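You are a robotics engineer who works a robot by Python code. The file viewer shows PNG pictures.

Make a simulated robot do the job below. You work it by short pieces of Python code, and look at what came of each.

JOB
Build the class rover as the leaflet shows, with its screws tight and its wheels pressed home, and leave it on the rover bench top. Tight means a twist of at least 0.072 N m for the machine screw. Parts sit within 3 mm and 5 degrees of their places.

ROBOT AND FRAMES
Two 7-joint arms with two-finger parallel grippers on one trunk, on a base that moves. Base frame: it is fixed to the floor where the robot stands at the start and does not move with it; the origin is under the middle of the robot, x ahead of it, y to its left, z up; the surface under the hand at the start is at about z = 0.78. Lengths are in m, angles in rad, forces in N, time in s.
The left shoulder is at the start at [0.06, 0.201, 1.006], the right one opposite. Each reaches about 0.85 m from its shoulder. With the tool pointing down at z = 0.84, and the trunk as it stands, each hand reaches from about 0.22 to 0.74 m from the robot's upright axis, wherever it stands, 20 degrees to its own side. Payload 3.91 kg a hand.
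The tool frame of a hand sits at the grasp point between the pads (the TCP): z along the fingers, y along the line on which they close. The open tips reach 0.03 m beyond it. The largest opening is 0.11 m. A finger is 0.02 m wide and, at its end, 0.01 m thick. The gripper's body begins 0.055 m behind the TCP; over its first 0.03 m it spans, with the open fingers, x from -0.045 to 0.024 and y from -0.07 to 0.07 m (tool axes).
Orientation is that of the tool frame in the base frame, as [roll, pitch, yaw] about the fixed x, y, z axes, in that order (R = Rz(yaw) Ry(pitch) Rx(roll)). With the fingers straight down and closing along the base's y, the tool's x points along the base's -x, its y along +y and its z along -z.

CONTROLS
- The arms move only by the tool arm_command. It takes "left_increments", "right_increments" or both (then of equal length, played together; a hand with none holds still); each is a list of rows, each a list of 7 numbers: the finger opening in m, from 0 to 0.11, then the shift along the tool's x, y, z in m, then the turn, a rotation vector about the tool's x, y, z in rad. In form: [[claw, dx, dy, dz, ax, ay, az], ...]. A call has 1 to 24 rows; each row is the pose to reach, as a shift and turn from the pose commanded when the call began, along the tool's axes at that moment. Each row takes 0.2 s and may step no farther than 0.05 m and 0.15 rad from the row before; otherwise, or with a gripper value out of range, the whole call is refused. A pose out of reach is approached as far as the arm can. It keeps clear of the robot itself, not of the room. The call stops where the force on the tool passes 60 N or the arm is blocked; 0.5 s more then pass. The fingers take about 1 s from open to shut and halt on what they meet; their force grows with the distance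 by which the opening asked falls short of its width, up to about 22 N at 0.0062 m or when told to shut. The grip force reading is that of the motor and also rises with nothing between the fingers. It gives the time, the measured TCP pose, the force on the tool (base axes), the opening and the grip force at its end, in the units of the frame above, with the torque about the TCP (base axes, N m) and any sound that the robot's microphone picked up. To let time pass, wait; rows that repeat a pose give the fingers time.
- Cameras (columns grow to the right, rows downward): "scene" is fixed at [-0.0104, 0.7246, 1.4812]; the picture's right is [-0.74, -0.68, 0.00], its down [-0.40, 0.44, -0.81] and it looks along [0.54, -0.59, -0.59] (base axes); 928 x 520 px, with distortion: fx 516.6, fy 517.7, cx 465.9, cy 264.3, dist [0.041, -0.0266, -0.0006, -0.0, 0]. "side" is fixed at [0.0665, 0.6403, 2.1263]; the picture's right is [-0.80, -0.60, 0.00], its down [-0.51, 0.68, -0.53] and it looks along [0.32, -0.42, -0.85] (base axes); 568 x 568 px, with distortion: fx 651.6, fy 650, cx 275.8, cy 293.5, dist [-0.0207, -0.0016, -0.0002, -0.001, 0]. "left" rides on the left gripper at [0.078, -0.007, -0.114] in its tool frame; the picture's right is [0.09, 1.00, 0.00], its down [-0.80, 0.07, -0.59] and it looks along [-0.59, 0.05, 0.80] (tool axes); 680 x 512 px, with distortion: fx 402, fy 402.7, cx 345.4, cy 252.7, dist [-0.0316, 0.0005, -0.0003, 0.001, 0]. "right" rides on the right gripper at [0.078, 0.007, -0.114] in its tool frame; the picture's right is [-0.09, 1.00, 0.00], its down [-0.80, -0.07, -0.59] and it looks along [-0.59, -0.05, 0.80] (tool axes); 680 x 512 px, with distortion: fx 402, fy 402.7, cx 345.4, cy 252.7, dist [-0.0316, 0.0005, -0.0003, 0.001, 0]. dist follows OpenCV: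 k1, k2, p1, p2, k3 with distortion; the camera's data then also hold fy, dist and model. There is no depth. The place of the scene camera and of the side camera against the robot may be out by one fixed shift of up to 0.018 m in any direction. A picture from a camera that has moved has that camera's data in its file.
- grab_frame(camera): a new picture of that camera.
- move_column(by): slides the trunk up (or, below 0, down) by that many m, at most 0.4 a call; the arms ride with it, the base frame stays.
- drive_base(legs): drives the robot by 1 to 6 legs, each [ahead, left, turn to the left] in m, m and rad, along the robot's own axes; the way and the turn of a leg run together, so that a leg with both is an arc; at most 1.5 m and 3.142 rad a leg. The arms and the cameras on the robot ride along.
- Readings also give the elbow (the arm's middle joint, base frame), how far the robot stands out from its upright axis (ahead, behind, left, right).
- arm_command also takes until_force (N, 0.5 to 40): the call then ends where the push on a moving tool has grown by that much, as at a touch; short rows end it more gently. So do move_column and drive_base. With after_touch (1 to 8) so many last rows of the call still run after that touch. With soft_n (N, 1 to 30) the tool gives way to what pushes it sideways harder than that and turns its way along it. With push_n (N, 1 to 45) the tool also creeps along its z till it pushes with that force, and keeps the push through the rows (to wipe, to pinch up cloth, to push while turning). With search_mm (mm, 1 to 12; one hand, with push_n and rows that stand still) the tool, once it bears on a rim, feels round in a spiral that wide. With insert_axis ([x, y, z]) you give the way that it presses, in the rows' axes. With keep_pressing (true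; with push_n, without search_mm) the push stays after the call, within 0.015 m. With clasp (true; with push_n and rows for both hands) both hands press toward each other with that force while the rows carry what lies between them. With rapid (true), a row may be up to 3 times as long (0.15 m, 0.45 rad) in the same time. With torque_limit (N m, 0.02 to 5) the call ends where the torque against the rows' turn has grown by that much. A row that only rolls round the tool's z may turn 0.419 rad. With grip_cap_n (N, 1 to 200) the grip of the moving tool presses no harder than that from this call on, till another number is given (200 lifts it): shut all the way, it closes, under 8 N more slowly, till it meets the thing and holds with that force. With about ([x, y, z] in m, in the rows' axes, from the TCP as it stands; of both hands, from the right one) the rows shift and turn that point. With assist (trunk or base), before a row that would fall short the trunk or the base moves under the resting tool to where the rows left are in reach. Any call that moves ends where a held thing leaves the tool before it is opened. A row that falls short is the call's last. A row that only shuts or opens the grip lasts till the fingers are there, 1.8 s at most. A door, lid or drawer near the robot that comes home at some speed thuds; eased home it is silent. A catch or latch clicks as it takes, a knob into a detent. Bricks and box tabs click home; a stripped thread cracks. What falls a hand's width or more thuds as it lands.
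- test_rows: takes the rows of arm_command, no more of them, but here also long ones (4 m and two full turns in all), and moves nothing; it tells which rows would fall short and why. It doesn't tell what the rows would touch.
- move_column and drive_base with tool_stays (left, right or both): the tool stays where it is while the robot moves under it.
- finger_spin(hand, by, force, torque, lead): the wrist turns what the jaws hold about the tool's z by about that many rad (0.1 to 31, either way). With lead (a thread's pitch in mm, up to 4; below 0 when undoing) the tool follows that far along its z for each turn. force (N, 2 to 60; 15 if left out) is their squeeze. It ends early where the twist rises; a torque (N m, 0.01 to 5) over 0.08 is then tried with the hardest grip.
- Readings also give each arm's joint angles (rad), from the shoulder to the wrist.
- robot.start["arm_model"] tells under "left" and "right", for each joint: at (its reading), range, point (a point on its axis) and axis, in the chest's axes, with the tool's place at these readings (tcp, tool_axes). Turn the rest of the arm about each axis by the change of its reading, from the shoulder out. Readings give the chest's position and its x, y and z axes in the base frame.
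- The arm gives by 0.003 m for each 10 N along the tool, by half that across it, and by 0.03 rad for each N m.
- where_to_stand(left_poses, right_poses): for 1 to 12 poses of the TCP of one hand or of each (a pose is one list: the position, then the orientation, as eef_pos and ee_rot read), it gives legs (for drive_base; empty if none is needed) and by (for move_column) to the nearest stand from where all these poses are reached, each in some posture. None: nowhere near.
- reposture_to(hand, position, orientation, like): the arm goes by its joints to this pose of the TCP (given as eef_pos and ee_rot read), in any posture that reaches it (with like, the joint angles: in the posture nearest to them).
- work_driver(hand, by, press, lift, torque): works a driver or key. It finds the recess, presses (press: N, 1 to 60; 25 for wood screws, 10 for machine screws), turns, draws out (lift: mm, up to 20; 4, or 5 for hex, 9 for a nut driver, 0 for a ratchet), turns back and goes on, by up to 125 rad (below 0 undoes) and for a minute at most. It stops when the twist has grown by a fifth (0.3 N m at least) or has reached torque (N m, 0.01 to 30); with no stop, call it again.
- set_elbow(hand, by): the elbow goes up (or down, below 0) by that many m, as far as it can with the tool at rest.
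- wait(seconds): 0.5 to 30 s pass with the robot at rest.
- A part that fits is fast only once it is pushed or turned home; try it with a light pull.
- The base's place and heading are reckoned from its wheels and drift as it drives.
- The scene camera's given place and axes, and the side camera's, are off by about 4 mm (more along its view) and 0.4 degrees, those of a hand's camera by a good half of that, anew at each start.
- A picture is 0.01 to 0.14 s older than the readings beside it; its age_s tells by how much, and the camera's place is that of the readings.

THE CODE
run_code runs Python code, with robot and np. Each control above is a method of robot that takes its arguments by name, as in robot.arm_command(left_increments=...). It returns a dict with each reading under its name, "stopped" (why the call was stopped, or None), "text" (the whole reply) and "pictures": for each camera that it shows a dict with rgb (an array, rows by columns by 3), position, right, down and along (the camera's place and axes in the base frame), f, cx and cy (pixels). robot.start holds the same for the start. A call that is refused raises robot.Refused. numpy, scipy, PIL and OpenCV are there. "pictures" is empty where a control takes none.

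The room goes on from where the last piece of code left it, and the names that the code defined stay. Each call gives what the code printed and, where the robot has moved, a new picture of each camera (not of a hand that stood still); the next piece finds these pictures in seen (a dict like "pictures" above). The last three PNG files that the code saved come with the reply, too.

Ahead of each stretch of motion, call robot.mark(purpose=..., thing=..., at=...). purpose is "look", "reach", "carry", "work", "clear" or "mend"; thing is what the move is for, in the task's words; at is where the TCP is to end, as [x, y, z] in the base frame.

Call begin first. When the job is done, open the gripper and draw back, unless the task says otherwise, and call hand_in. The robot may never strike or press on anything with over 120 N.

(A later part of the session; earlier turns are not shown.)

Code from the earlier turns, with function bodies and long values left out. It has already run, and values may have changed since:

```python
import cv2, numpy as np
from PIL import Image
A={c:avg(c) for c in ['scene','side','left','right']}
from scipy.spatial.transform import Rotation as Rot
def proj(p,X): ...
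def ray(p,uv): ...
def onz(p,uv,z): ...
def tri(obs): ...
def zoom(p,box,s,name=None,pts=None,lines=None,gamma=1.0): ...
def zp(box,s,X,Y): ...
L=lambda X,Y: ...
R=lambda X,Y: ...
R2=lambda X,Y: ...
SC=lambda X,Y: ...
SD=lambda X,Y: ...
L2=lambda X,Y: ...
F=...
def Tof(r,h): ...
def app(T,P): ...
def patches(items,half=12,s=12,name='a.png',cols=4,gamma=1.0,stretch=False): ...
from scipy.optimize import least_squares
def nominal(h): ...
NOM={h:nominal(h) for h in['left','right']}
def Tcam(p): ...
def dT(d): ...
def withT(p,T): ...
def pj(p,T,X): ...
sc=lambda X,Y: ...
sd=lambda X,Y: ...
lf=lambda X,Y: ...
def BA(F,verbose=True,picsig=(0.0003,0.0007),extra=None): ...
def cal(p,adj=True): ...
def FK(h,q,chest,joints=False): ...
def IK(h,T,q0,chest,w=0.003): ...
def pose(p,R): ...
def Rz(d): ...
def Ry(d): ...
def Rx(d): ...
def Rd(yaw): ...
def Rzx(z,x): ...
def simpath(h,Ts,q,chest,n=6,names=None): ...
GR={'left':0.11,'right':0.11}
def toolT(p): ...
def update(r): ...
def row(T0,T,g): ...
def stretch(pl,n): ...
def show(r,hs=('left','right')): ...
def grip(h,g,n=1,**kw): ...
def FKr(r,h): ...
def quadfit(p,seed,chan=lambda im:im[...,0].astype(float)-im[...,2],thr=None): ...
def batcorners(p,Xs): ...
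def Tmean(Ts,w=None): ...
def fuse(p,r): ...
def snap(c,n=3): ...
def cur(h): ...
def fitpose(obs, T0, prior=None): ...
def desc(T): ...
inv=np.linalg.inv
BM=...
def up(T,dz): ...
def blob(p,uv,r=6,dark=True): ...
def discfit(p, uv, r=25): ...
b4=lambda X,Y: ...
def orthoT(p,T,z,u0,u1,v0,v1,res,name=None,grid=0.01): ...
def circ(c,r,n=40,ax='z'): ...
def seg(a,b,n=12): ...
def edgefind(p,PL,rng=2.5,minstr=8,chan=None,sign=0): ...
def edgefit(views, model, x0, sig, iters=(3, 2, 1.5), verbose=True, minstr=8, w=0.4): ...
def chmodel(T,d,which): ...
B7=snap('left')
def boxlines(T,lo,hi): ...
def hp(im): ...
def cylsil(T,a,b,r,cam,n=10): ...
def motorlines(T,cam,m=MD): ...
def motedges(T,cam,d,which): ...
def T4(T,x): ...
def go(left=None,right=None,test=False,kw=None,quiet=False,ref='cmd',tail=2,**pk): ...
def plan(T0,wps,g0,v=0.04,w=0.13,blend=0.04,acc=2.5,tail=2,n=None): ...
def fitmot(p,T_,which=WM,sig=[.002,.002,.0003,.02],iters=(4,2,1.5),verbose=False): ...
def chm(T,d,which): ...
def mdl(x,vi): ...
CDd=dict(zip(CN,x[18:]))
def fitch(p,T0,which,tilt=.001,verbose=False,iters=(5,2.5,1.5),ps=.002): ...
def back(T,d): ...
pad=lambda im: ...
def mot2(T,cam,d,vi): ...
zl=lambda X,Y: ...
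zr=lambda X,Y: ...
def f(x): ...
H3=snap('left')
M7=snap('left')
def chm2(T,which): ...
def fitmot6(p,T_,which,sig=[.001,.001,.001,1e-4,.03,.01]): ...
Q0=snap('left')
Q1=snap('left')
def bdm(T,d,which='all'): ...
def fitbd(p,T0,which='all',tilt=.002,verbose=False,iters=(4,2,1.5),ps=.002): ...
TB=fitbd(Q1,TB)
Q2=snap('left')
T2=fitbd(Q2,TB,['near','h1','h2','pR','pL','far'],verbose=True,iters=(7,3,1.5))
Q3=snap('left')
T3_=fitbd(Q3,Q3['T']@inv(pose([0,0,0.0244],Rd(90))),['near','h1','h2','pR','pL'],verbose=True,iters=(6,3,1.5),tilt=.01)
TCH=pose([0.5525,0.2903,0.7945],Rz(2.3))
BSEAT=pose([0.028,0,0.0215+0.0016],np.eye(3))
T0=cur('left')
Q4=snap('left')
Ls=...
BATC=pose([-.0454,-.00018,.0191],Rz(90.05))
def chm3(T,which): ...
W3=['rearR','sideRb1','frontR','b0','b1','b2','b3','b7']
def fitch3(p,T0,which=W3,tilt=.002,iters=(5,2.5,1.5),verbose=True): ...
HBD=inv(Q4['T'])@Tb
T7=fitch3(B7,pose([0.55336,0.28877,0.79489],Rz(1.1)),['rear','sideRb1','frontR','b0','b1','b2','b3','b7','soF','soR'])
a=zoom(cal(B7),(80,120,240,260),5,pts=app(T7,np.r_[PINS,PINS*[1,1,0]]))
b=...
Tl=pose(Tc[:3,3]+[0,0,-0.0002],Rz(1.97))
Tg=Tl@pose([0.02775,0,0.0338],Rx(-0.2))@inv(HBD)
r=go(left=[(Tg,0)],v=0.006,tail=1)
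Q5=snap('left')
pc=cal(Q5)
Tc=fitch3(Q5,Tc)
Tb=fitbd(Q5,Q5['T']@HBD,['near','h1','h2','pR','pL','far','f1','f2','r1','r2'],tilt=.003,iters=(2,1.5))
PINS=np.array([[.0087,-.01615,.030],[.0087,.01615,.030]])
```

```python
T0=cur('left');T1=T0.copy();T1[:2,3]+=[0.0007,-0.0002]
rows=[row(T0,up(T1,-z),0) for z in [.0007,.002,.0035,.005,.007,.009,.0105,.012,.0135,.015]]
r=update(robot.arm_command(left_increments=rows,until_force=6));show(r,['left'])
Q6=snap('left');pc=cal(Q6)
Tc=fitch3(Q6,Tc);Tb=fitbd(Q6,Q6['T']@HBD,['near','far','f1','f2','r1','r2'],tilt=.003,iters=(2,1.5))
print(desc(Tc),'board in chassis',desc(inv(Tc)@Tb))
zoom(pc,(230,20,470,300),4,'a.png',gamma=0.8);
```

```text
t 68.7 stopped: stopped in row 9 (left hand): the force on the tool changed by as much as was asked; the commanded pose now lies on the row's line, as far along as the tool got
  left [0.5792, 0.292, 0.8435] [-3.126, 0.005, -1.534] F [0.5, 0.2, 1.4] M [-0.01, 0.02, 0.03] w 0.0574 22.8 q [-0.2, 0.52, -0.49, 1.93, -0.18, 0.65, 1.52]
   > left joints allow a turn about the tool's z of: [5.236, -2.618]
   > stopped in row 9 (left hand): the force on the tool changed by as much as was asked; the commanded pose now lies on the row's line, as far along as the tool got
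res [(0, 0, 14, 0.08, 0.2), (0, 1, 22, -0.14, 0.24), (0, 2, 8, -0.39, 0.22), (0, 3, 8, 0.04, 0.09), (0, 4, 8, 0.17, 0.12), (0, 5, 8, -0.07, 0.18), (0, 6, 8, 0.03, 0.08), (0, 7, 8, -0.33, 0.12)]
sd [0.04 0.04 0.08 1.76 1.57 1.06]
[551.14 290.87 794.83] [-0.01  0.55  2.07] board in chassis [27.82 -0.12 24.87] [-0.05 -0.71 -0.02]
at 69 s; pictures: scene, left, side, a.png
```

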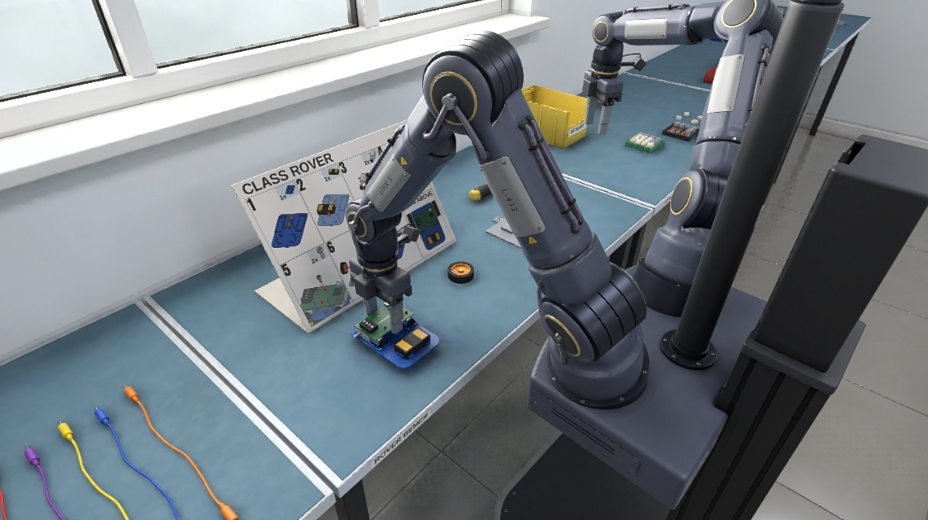

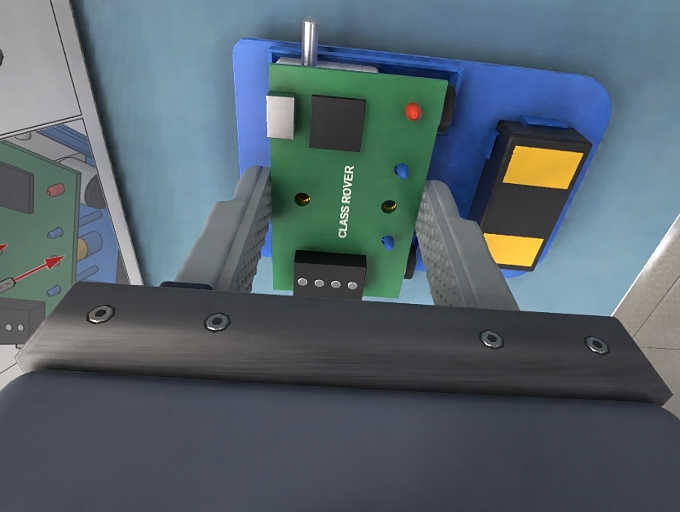

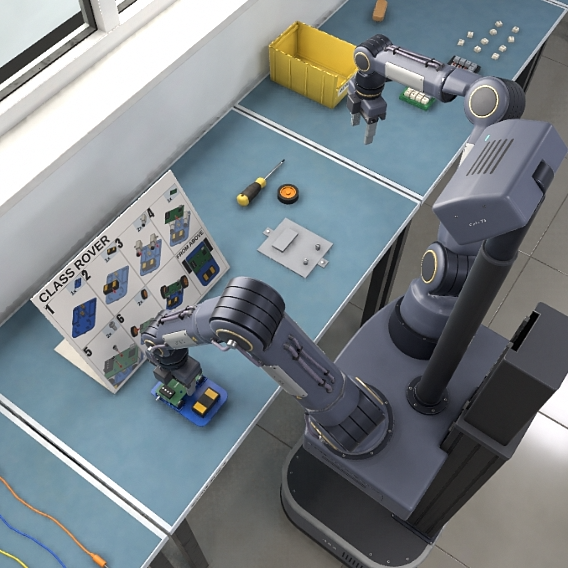

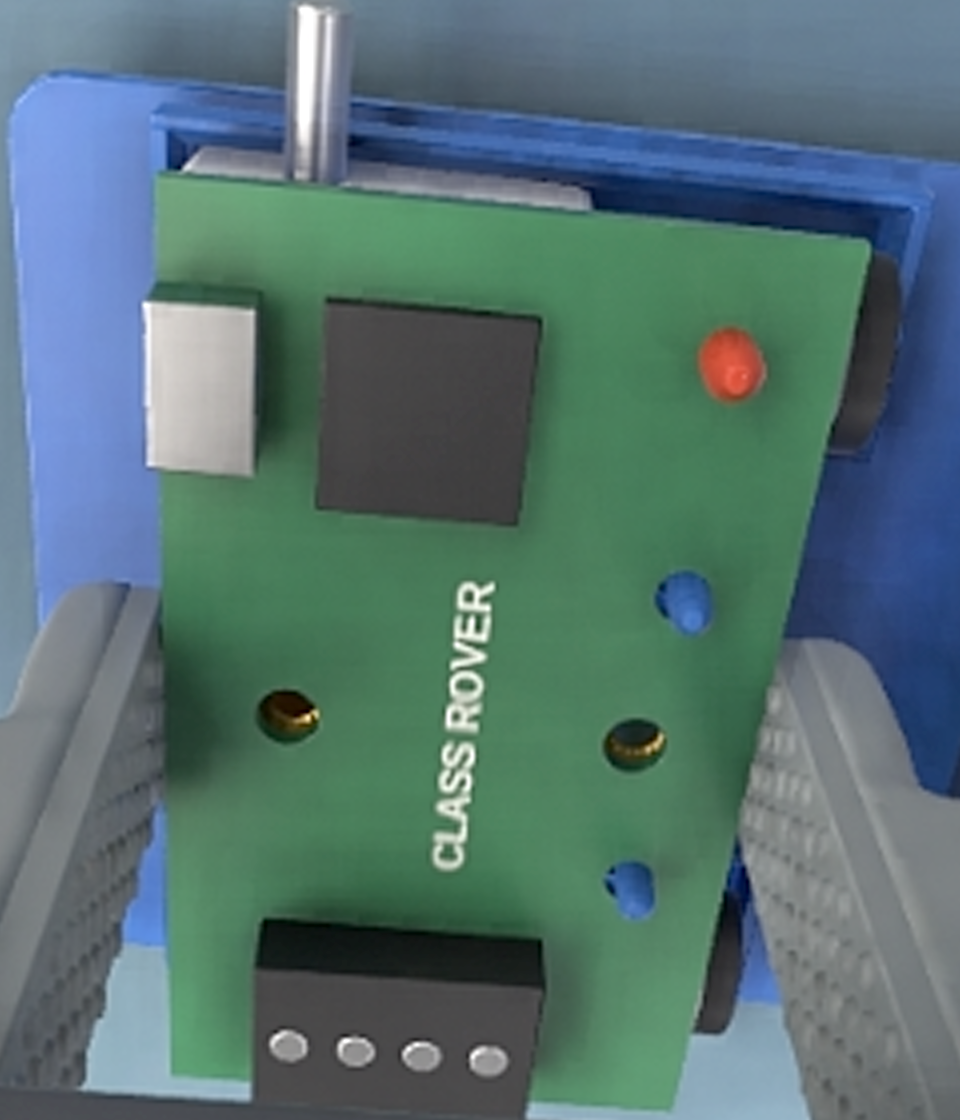

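```python
ims=[zoom(Q0,(165,35,215,85),9),zoom(Q1,(477,70,527,120),9),zoom(Q2,(545,125,595,175),9),zoom(Q0,(180,140,230,190),9),zoom(H3,(212,255,262,305),9),zoom(Q4,(0,245,50,295),9)]
Image.fromarray(np.vstack([np.hstack(ims[:3]),np.hstack(ims[3:])])).save('a.png')
S11=snap('scene');D11=snap('side')
a=zoom(A['scene'],(520,220,560,255),16);b=zoom(D11,(290,230,330,270),14)
Image.fromarray(np.hstack([a,b])).save('b.png')
```

```text
at 69 s; pictures: a.png, b.png
```

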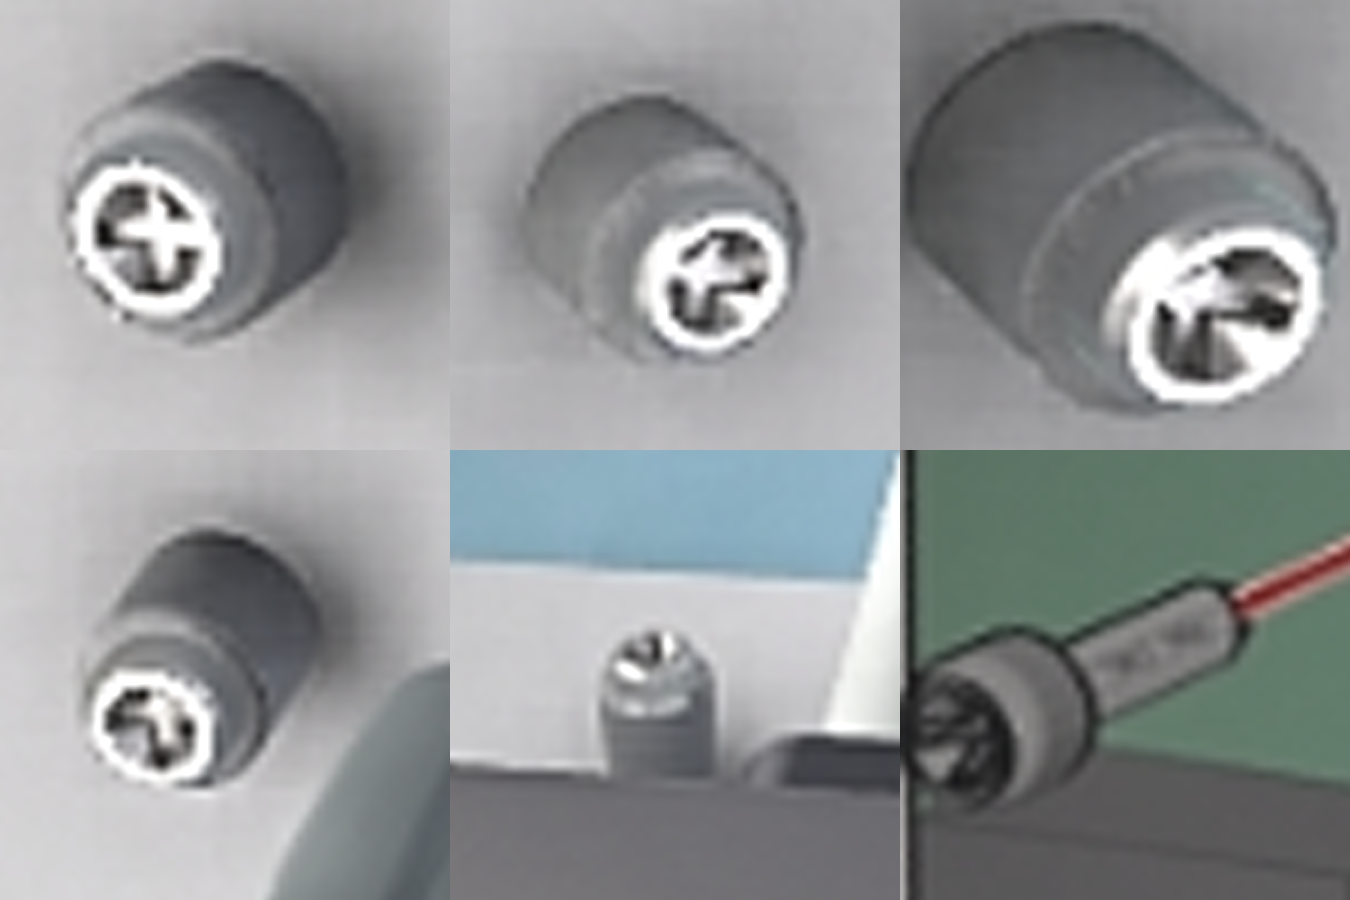

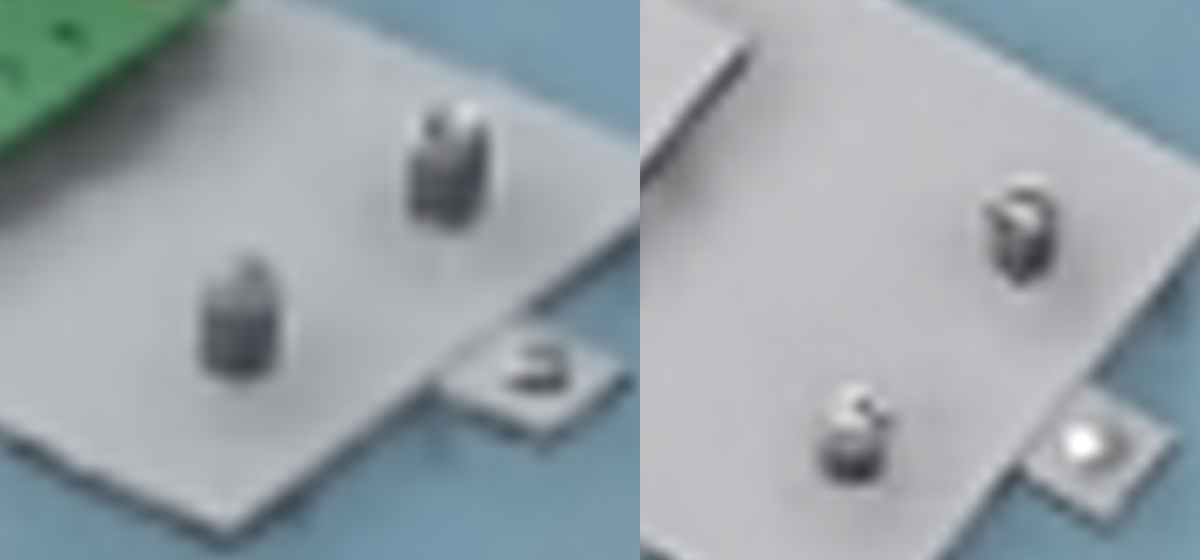

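```python
TB1=TB; TB2=T2
q=onz(cal(Q0),[(68.5,108.5),(4.5,104)],0.7925);TB0=pose([q[0][0]+0.017,q[0][1]+0.0005,0.7925],Rz(1.7))
TB0=fitbd(Q0,TB0,['f1','f2','h1','pR','pL','far'],verbose=True,iters=(5,2,1.5));print(desc(TB0))
V=[withT(cal(p,False),inv(T)@Tcam(cal(p,False))) for p,T in((Q0,TB0),(Q1,TB1),(Q2,TB2))]
uvs=[zp((165,35),9,148,240),zp((477,70),9,718-450,282),zp((545,125),9,1225-900,316)]
X,e=tri(list(zip(V,uvs)));print(X,e)
X2=onz(V[0],zp((180,140),9,153,730-450),X[2]);print(X2)
def scl(c,cam,rh=.0048,hh=.004,R=.006,H=.012,rt=.0042):
    c=np.array(c);I=np.eye(4)
    return [circ(c,rt),circ(c-[0,0,hh],rh),circ(c-[0,0,hh],R),circ(c-[0,0,hh+H],R)]
ims=[zoom(V[0],(165,35,215,85),9,lines=scl(X,0)),zoom(V[1],(477,70,527,120),9,lines=scl(X,0)),zoom(V[2],(545,125,595,175),9,lines=scl(X,0))]
Image.fromarray(np.hstack(ims)).save('a.png')
print(app(TB2,X),app(TB2,X2),app(TB1,X),app(TB1,X2))
print('rack plate',tri([(V[1],(563.8,19.7)),(V[2],(666.5,45.5))]),tri([(V[0],(244,91.5)),(V[1],(530.5,125.7))]))
```

```text
res [(0, 0, 12, -0.66, 0.2), (0, 1, 12, -0.66, 0.29), (0, 2, 17, -0.17, 0.44), (0, 3, 17, -0.16, 0.71), (0, 4, 17, -0.3, 0.37), (0, 5, 6, 0.22, 0.17)]
sd [ 0.38  0.25  0.62  3.32 16.33  3.29]
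[ 639.27 -179.33  794.54] [-0.12 -2.35  1.67]
[-0.081  -0.0285  0.0083] [0.32, 0.25, 0.31]
[-0.0812  0.0279  0.0083]
[ 0.5616 -0.2095  0.8014] [ 0.5594 -0.1532  0.8015] [ 0.5609 -0.2081  0.8006] [ 0.5587 -0.1518  0.8006]
rack plate (array([-0.1062, -0.0645, -0.0124]), [0.2, 0.2]) (array([-0.1063, -0.0118, -0.0097]), [0.38, 0.38])
at 69 s; pictures: a.png
```

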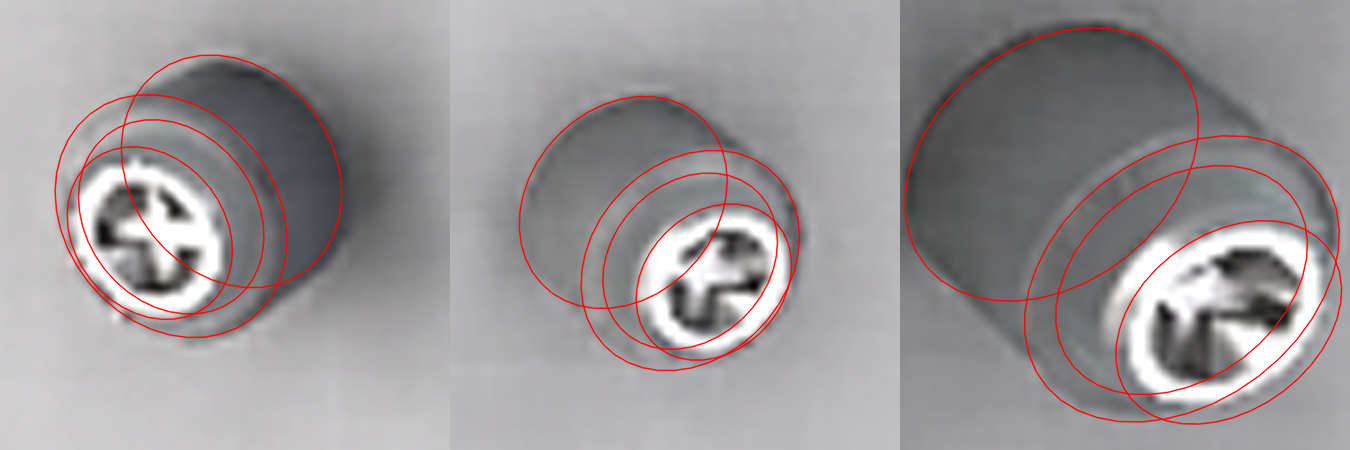

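```python
o0={'scr2':[(Q0,uvs[0]),(H3,zp((212,255),9,652-450,655-450))],'scr':[(Q0,zp((180,140),9,153,730-450))],'bolt2':[(Q0,blob(Q0,(263,116),12,False))]}
for k,o in o0.items():
    ob=[(cal(p),uv) for p,uv in F[k] if p['cam'] in NOM]+[(cal(p),uv) for p,uv in o]
    print(k,*tri(ob))
print('h1',*tri([(cal(p),uv) for p,uv in F['h1']]+[(cal(Q0),(68.5,108.5))]))
print('p1',*tri([(cal(p),uv) for p,uv in F['p1']]+[(cal(Q0),blob(Q0,(81,138),7))]))
print('12',tri(list(zip(V[1:],uvs[1:]))))
for zz in(0.006,0.007,0.008): print(zz,[onz(v,u,zz) for v,u in zip(V[1:],uvs[1:])])
```

```text
scr2 [ 0.558  -0.2107  0.8029] [0.25, 0.21, 0.37]
scr [ 0.5576 -0.154   0.7988] [0.41, 0.78, 0.66]
bolt2 [ 0.524  -0.1839  0.7859] [0.47, 0.47]
h1 [ 0.6237 -0.1798  0.7925] [0.35, 0.88, 0.67]
p1 [ 0.621  -0.164   0.7928] [0.32, 0.86, 0.66]
12 (array([-0.0821, -0.028 ,  0.0062]), [0.01, 0.01])
0.006 [array([-0.0822, -0.028 ,  0.006 ]), array([-0.0823, -0.0279,  0.006 ])]
0.007 [array([-0.0818, -0.0282,  0.007 ]), array([-0.0816, -0.0283,  0.007 ])]
0.008 [array([-0.0814, -0.0285,  0.008 ]), array([-0.081 , -0.0287,  0.008 ])]
at 69 s; pictures: none, as the robot has not moved
```

```python
SCR=[np.array([0.5582,-0.1523,0.7990]),np.array([0.5602,-0.2083,0.7990])]
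T0=cur('left')
robot.mark(purpose='clear',thing='board',at=up(T0,0.04)[:3,3].tolist())
r=grip('left',0.068)
Q7=snap('left');Tc=fitch3(Q7,Tc);TBD=fitbd(Q7,Q7['T']@HBD,['near','far','f1','f2','r1','r2','r1b'],tilt=.003,iters=(4,2,1.5))
print(desc(Tc),desc(TBD),'board in chassis',desc(inv(Tc)@TBD))
TCH=Tc
T0=cur('left')
Tg=pose(SCR[0]+[0,0,0.03-0.0033],Rd(92))
robot.mark(purpose='reach',thing='first screw',at=Tg[:3,3].tolist())
r=go(left=[(up(T0,0.045),0.068),(up(Tg,0.06),0.024),(up(Tg,0.013),0.022)],blend=0.035)
K1=snap('left');pc=cal(K1)
zoom(pc,(290,130,410,240),10,'a.png',lines=scl(SCR[0],0,H=.0125));
```

```text
t 69.5 stopped: None
  left [0.5808, 0.2911, 0.8431] [-3.128, 0.005, -1.534] F [0.2, -0.3, 0.7] M [0.0, -0.01, -0.02] w 0.0675 0.1 q [-0.2, 0.52, -0.49, 1.93, -0.18, 0.65, 1.52]
   > left joints allow a turn about the tool's z of: [5.236, -2.618]
res [(0, 0, 14, 0.13, 0.24), (0, 1, 22, -0.16, 0.23), (0, 2, 8, -0.39, 0.15), (0, 3, 8, 0.05, 0.11), (0, 4, 8, 0.2, 0.14), (0, 5, 8, -0.05, 0.17), (0, 6, 8, 0.01, 0.16), (0, 7, 7, -0.45, 0.1)]
sd [0.04 0.04 0.09 1.82 1.49 1.08]
[552.78 291.02 794.42] [0.01 0.6  2.05] [580.56 292.07 818.8 ] [0.16 0.13 2.05] board in chassis [27.54  0.06 24.67] [ 0.16 -0.47  0.  ]
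t 73.7 stopped: None
  left [0.5599, -0.1526, 0.8393] [3.141, 0.005, -1.534] F [0.0, 0.1, -0.5] M [-0.01, 0.0, 0.01] w 0.0219 0.1 q [-0.97, 1.09, -0.28, 1.42, 0.0, 0.91, 2.41]
   > left joints allow a turn about the tool's z of: [6.109, -1.222]
  err mm [ 2.21 -1.21  0.52] deg [0.26 0.05 0.11] fk [ 1.07 -1.15  1.88]
at 74 s; pictures: scene, left, side, a.png
```

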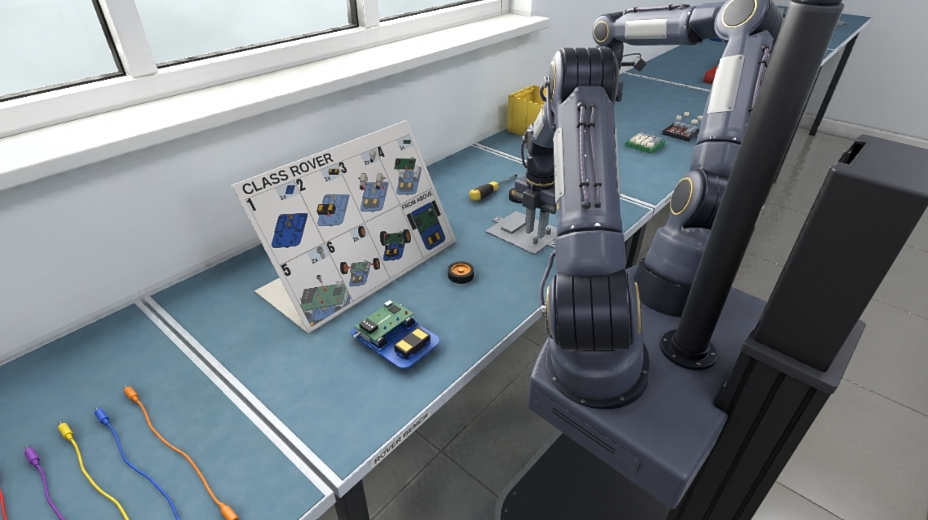

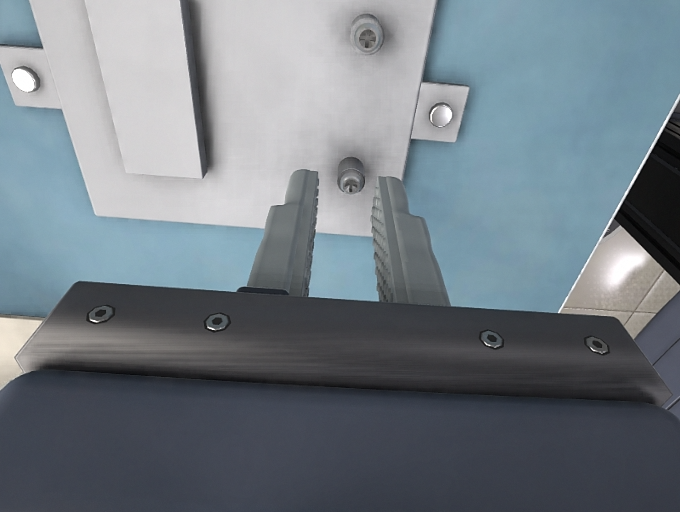

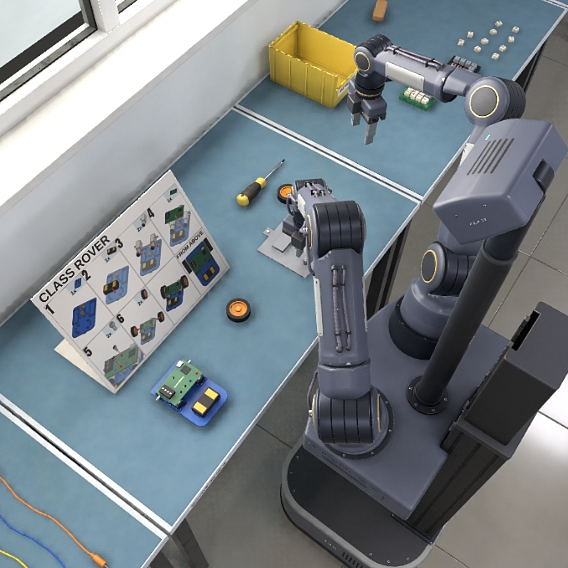

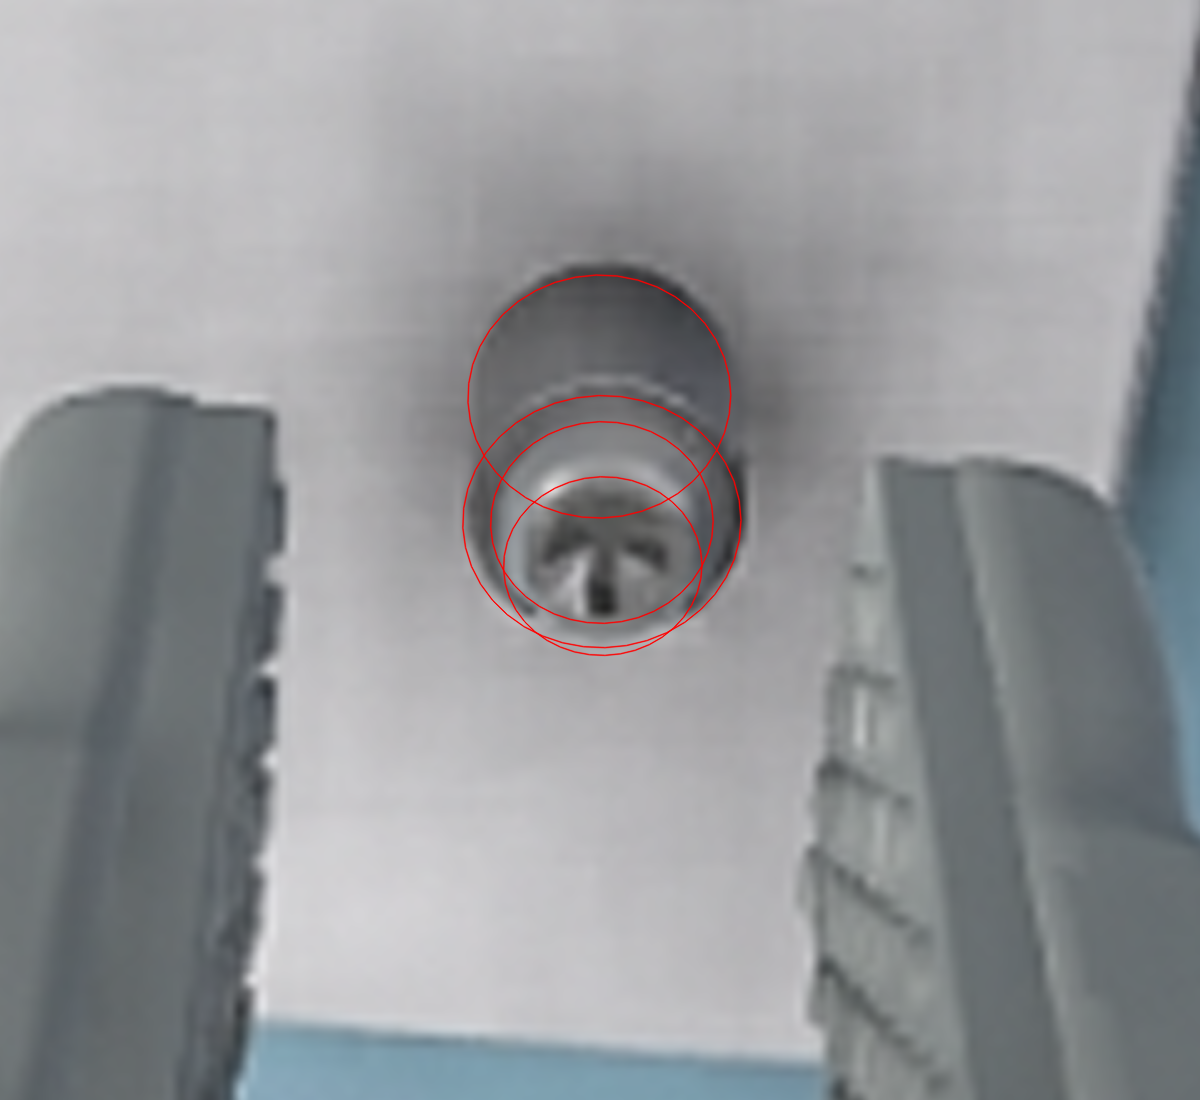

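```python
RF={'bR':{'Q1':(242.7,125.8),'Q2':(211,178),'K1':(23.5,79)},'bF':{'Q0':(263,116),'Q1':(542,148),'Q2':(613,212),'K1':(441,114.5)},
'tF1':{'Q0':(283,93.5),'Q1':(563.3,128),'Q2':(644.5,188),'K1':(469.5,86.5)},'tF2':{'Q0':(283,136.5),'Q1':(548.5,166),'Q2':(617,235),'K1':(458,141.5)},
'c2':{'Q0':(18,200),'Q1':(267.5,224),'K1':(95,214)},'s2':{'Q0':uvs[0],'Q1':uvs[1],'Q2':uvs[2],'K1':(368,39)},'s1':{'Q0':zp((180,140),9,153,280),'K1':(350.3,185.5)}}
PIC=dict(Q0=Q0,Q1=Q1,Q2=Q2,K1=K1)
patches([(PIC[n],uv) for k in RF for n,uv in RF[k].items()],half=14,s=8,name='a.png',cols=6,stretch=True)
```

```text
at 74 s; pictures: a.png
```

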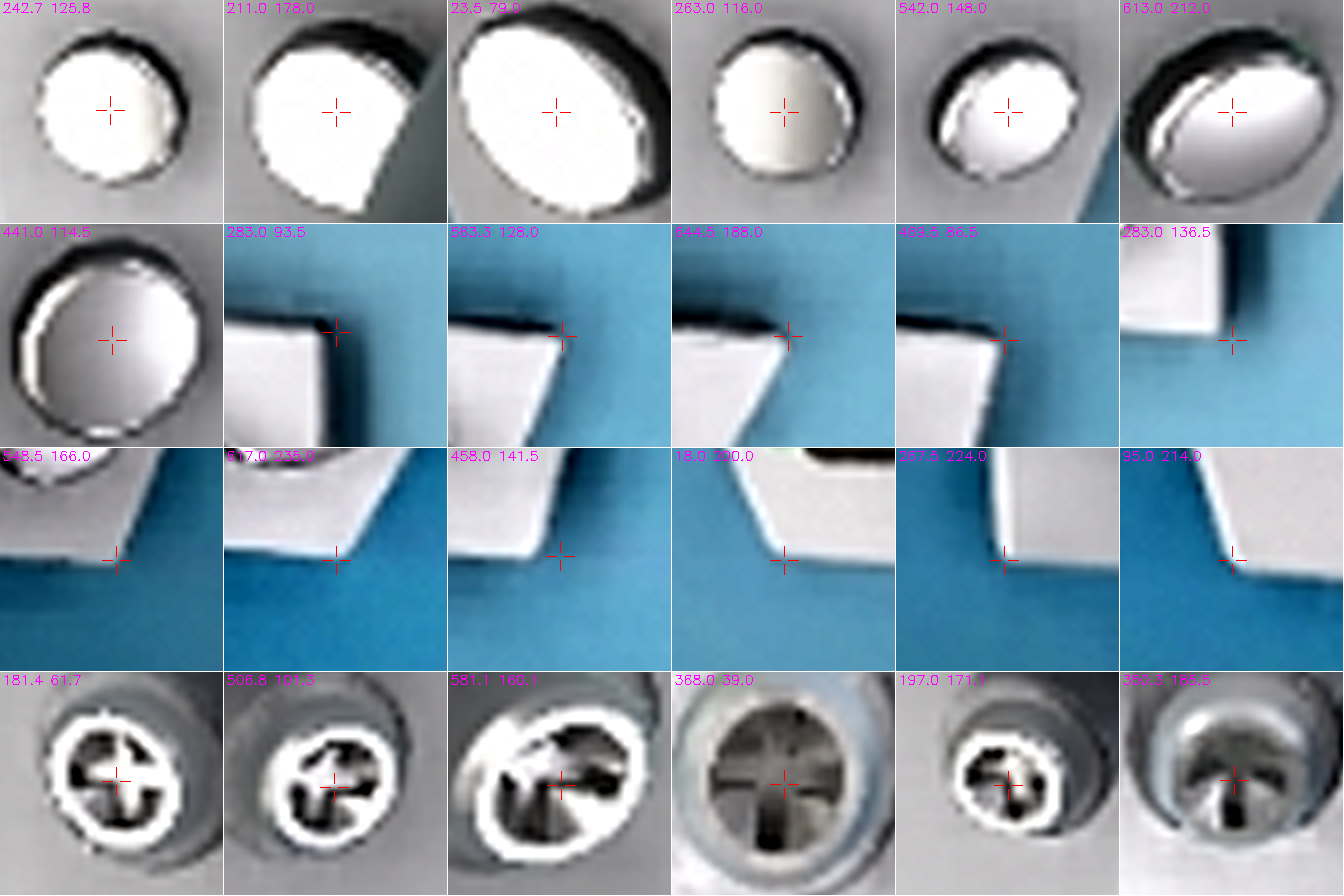

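```python
RF={'bR':{'Q1':(242.4,126.2),'K1':(22.6,79.4)},'bF':{'Q0':(262.6,116.0),'Q1':(542.2,148.7),'Q2':(613.6,214.0),'K1':(441.0,115.5)},
'tF1':{'Q0':(281.3,93.0),'Q1':(563.3,127.9),'Q2':(644.6,188),'K1':(469.3,86.3)},'tF2':{'Q0':(281.8,135.9),'Q1':(548.8,166.2),'Q2':(617.4,235.1),'K1':(455.2,141.9)},
'c2':{'Q0':(17.2,199.8),'Q1':(267.0,224.1),'K1':(95,215.3)},'s2':{'Q0':(181.4,61.7),'Q1':(506.8,101.3),'Q2':(581.1,160.1),'K1':(367.2,38.2)},'s1':{'Q0':(197,171.1),'K1':(350.3,185.3)},
'h1':{'Q0':(68.5,108.5)},'pL':{'Q0':blob(Q0,(81,138),7)},'pR':{'Q0':blob(Q0,(62,76),7)}}
fixed={'h1':[-.017,0,0],'pL':[-.019,.016,0],'pR':[-.019,-.016,0]}
free=[k for k in RF if k not in fixed]
Tq0=pose([0.6408,-0.1795,0.7925],Rz(1.7));Tk=pose([0.6412,-0.1775,0.7927],Rz(2.02))
def f(x):
    Ts={'Q0':inv(Tq0@dT(x[:6]))@Tcam(cal(Q0,False)),'K1':inv(Tk@dT(x[6:12]))@Tcam(cal(K1,False)),'Q1':Tcam(V[1])@dT(x[12:18]),'Q2':Tcam(V[2])@dT(x[18:24])}
    X=dict(zip(free,x[24:].reshape(-1,3)));X.update(fixed)
    e=[(pj(PIC[n],Ts[n],X[k])[0]-uv)/0.3 for k in RF for n,uv in RF[k].items()]
    return np.r_[np.ravel(e),x[:6]/[.003,.003,.001,.002,.002,.01],x[6:12]/[.003,.003,.001,.002,.002,.01],x[12:24]/([.0002,.0002,.0003,.0005,.0005,.0005]*2),(X['s1'][2]-X['s2'][2])/.0001,(X['tF1'][2]-X['c2'][2])/.0002,(X['tF2'][2]-X['c2'][2])/.0002]
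x0=np.r_[np.zeros(24),np.ravel([[.054,0,-.008],[-.117,0,-.008],[-.128,-.012,-.011],[-.128,.012,-.011],[.042,.065,-.011],[-.082,-.028,.006],[-.082,.028,.006]])]
s=least_squares(f,x0,x_scale=.001,loss='soft_l1');X=dict(zip(free,s.x[24:].reshape(-1,3)));print({k:np.round(v*1000,2).tolist() for k,v in X.items()},s.cost,np.round(s.x[:12]*1000,2))
Tk1=Tk@dT(s.x[6:12]);s1=app(Tk1,X['s1']);print(s1,'in tool',app(inv(K1['T']),s1));RACK=X
```

```text
{'bR': [53.43, 0.2, -9.19], 'bF': [-116.92, -0.18, -8.52], 'tF1': [-126.59, -12.04, -11.74], 'tF2': [-126.69, 11.54, -11.7], 'c2': [42.61, 64.89, -11.69], 's2': [-82.09, -28.06, 6.33], 's1': [-82.0, 27.82, 6.32]} 7.30022610078933 [-0.72  0.65  0.75 -0.19 -0.76  5.67 -0.09 -0.88  0.87  0.08  0.87 -1.42]
[ 0.5583 -0.1533  0.8   ] in tool [-0.0001  0.0021  0.0393]
at 74 s; pictures: none, as the robot has not moved
```

```python
Tg=pose(s1+[0,0,0.0267],Rd(92.05))
r=go(left=[(up(Tg,0.005),0.02),(Tg,0.019)],v=0.006,tail=1,blend=0.003)
K2=snap('left');pc=cal(K2)
def rackfit(p,T0,uvs_):
    T,e=fitpose([(cal(p,False),np.array([RACK[k] for k in uvs_]),np.array(list(uvs_.values())))],T0,[.002,.002,.002,.001,.001,.003]);return T,e
ks=['bR','bF','tF1','tF2','c2','s2','s1']
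pr=proj(pc,app(Tk1,[RACK[k] for k in ks]))
patches([(K2,uv) for uv in pr if 14<uv[0]<660 and uv[1]>14],half=14,s=11,name='a.png',cols=4,stretch=True)
zoom(pc,(290,140,410,250),9,'b.png',lines=scl(app(K2['T'],[0,0,0.0267]),0,H=.0135));
```

```text
t 75.5 stopped: None
  left [0.5569, -0.1532, 0.8265] [-3.139, -0.004, -1.534] F [0.6, -0.5, 1.3] M [0.0, 0.0, -0.01] w 0.0197 0.1 q [-0.96, 1.1, -0.27, 1.44, 0.0, 0.86, 2.41]
   > left joints allow a turn about the tool's z of: [6.109, -1.222]
  err mm [-1.11  0.34 -0.26] deg [-0.19 -0.1   0.11] fk [-3.04  0.13  0.58]
at 76 s; pictures: scene, left, side, a.png, b.png
```

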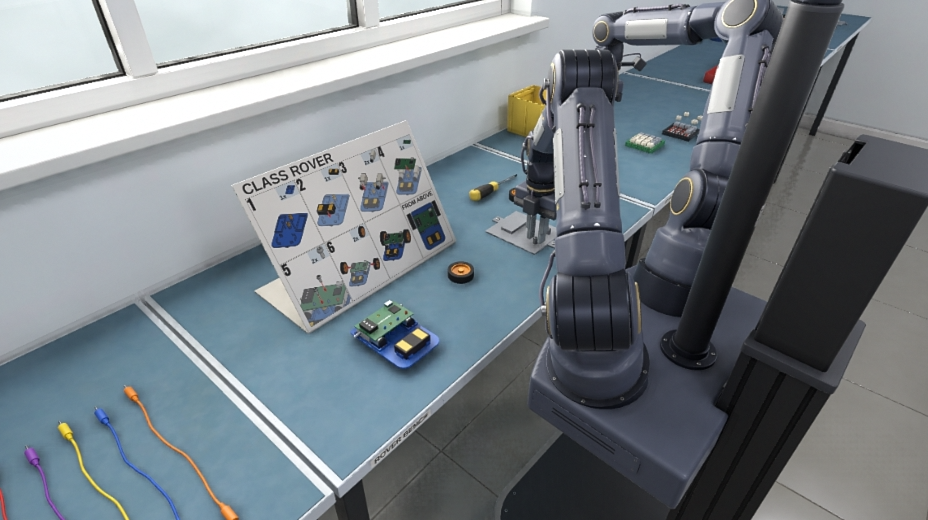

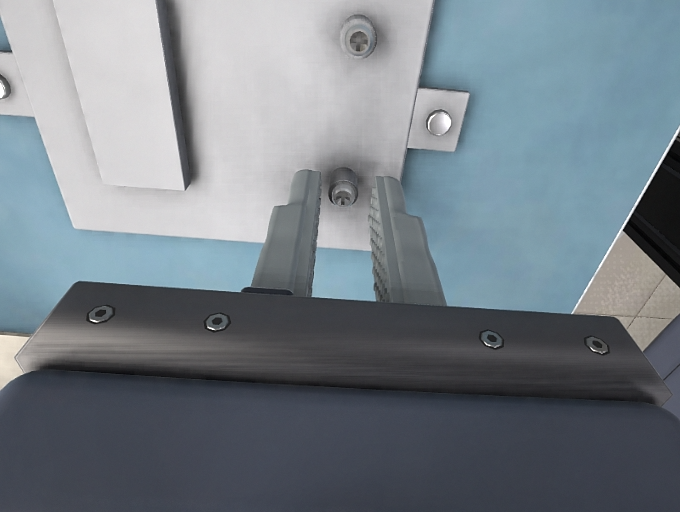

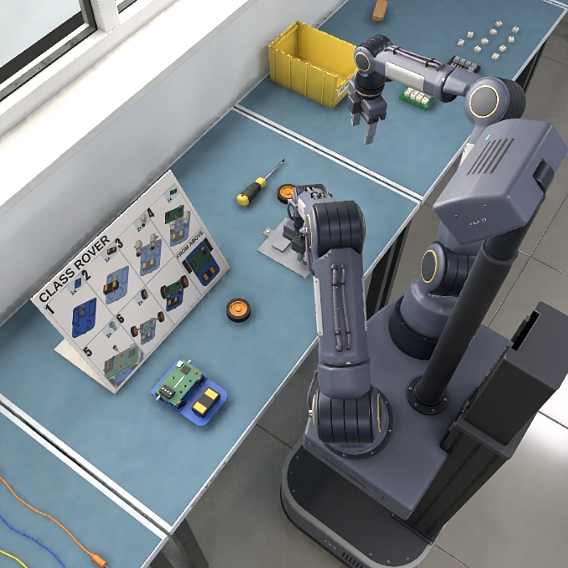

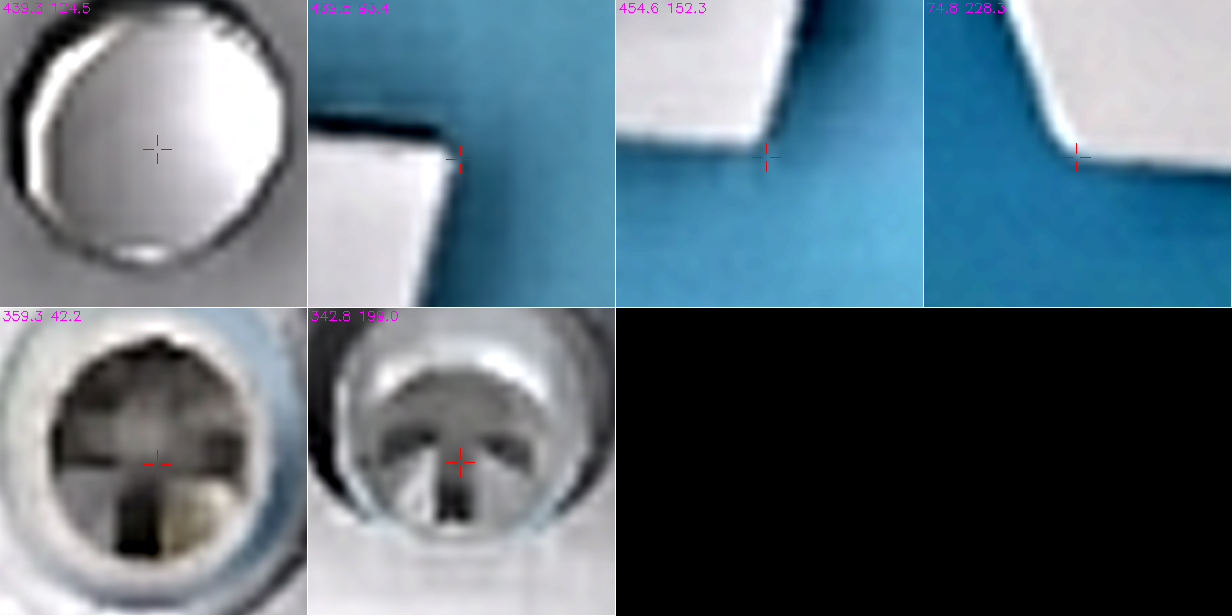

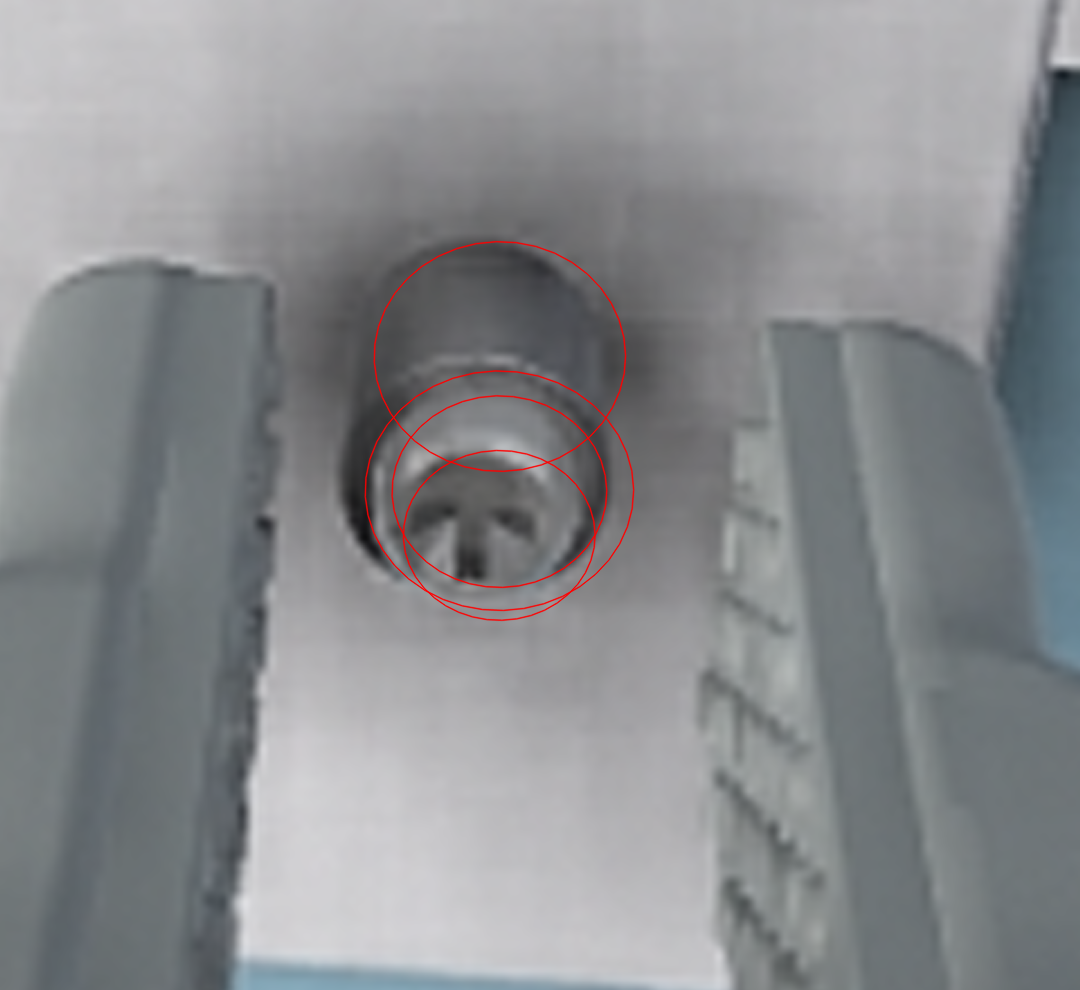

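```python
T,e=rackfit(K2,Tk1,{'bF':(439.0,123.6),'tF1':(468.6,92.1),'tF2':(453.7,151.5),'c2':(74.3,228.2),'s2':(358.4,41.1),'s1':(342.4,198.2)})
st=app(inv(K2['T'])@T,RACK['s1']);print(st,e)
d=st-[0,0,0.0267];assert np.linalg.norm(d)<0.002
r=update(robot.arm_command(left_increments=[[0.015,*d,0,0,0],[0.015,*d,0,0,0]]));GR['left']=0.015
K3=snap('left');pc=cal(K3)
zoom(pc,(290,140,410,250),9,'b.png',lines=scl(app(K3['T'],[0,0,0.0267]),0,H=.0135));show(r,['left'])
```

```text
[ 0.0005 -0.0013  0.0266] 0.1927981185013182
t 76.3 stopped: None
  left [0.5597, -0.1526, 0.8267] [-3.141, -0.002, -1.534] F [-0.3, -0.5, -0.5] M [0.0, 0.03, -0.02] w 0.0146 0.1 q [-0.96, 1.11, -0.27, 1.44, 0.0, 0.87, 2.41]
   > left joints allow a turn about the tool's z of: [6.109, -1.222]
at 76 s; pictures: scene, left, side, b.png
```

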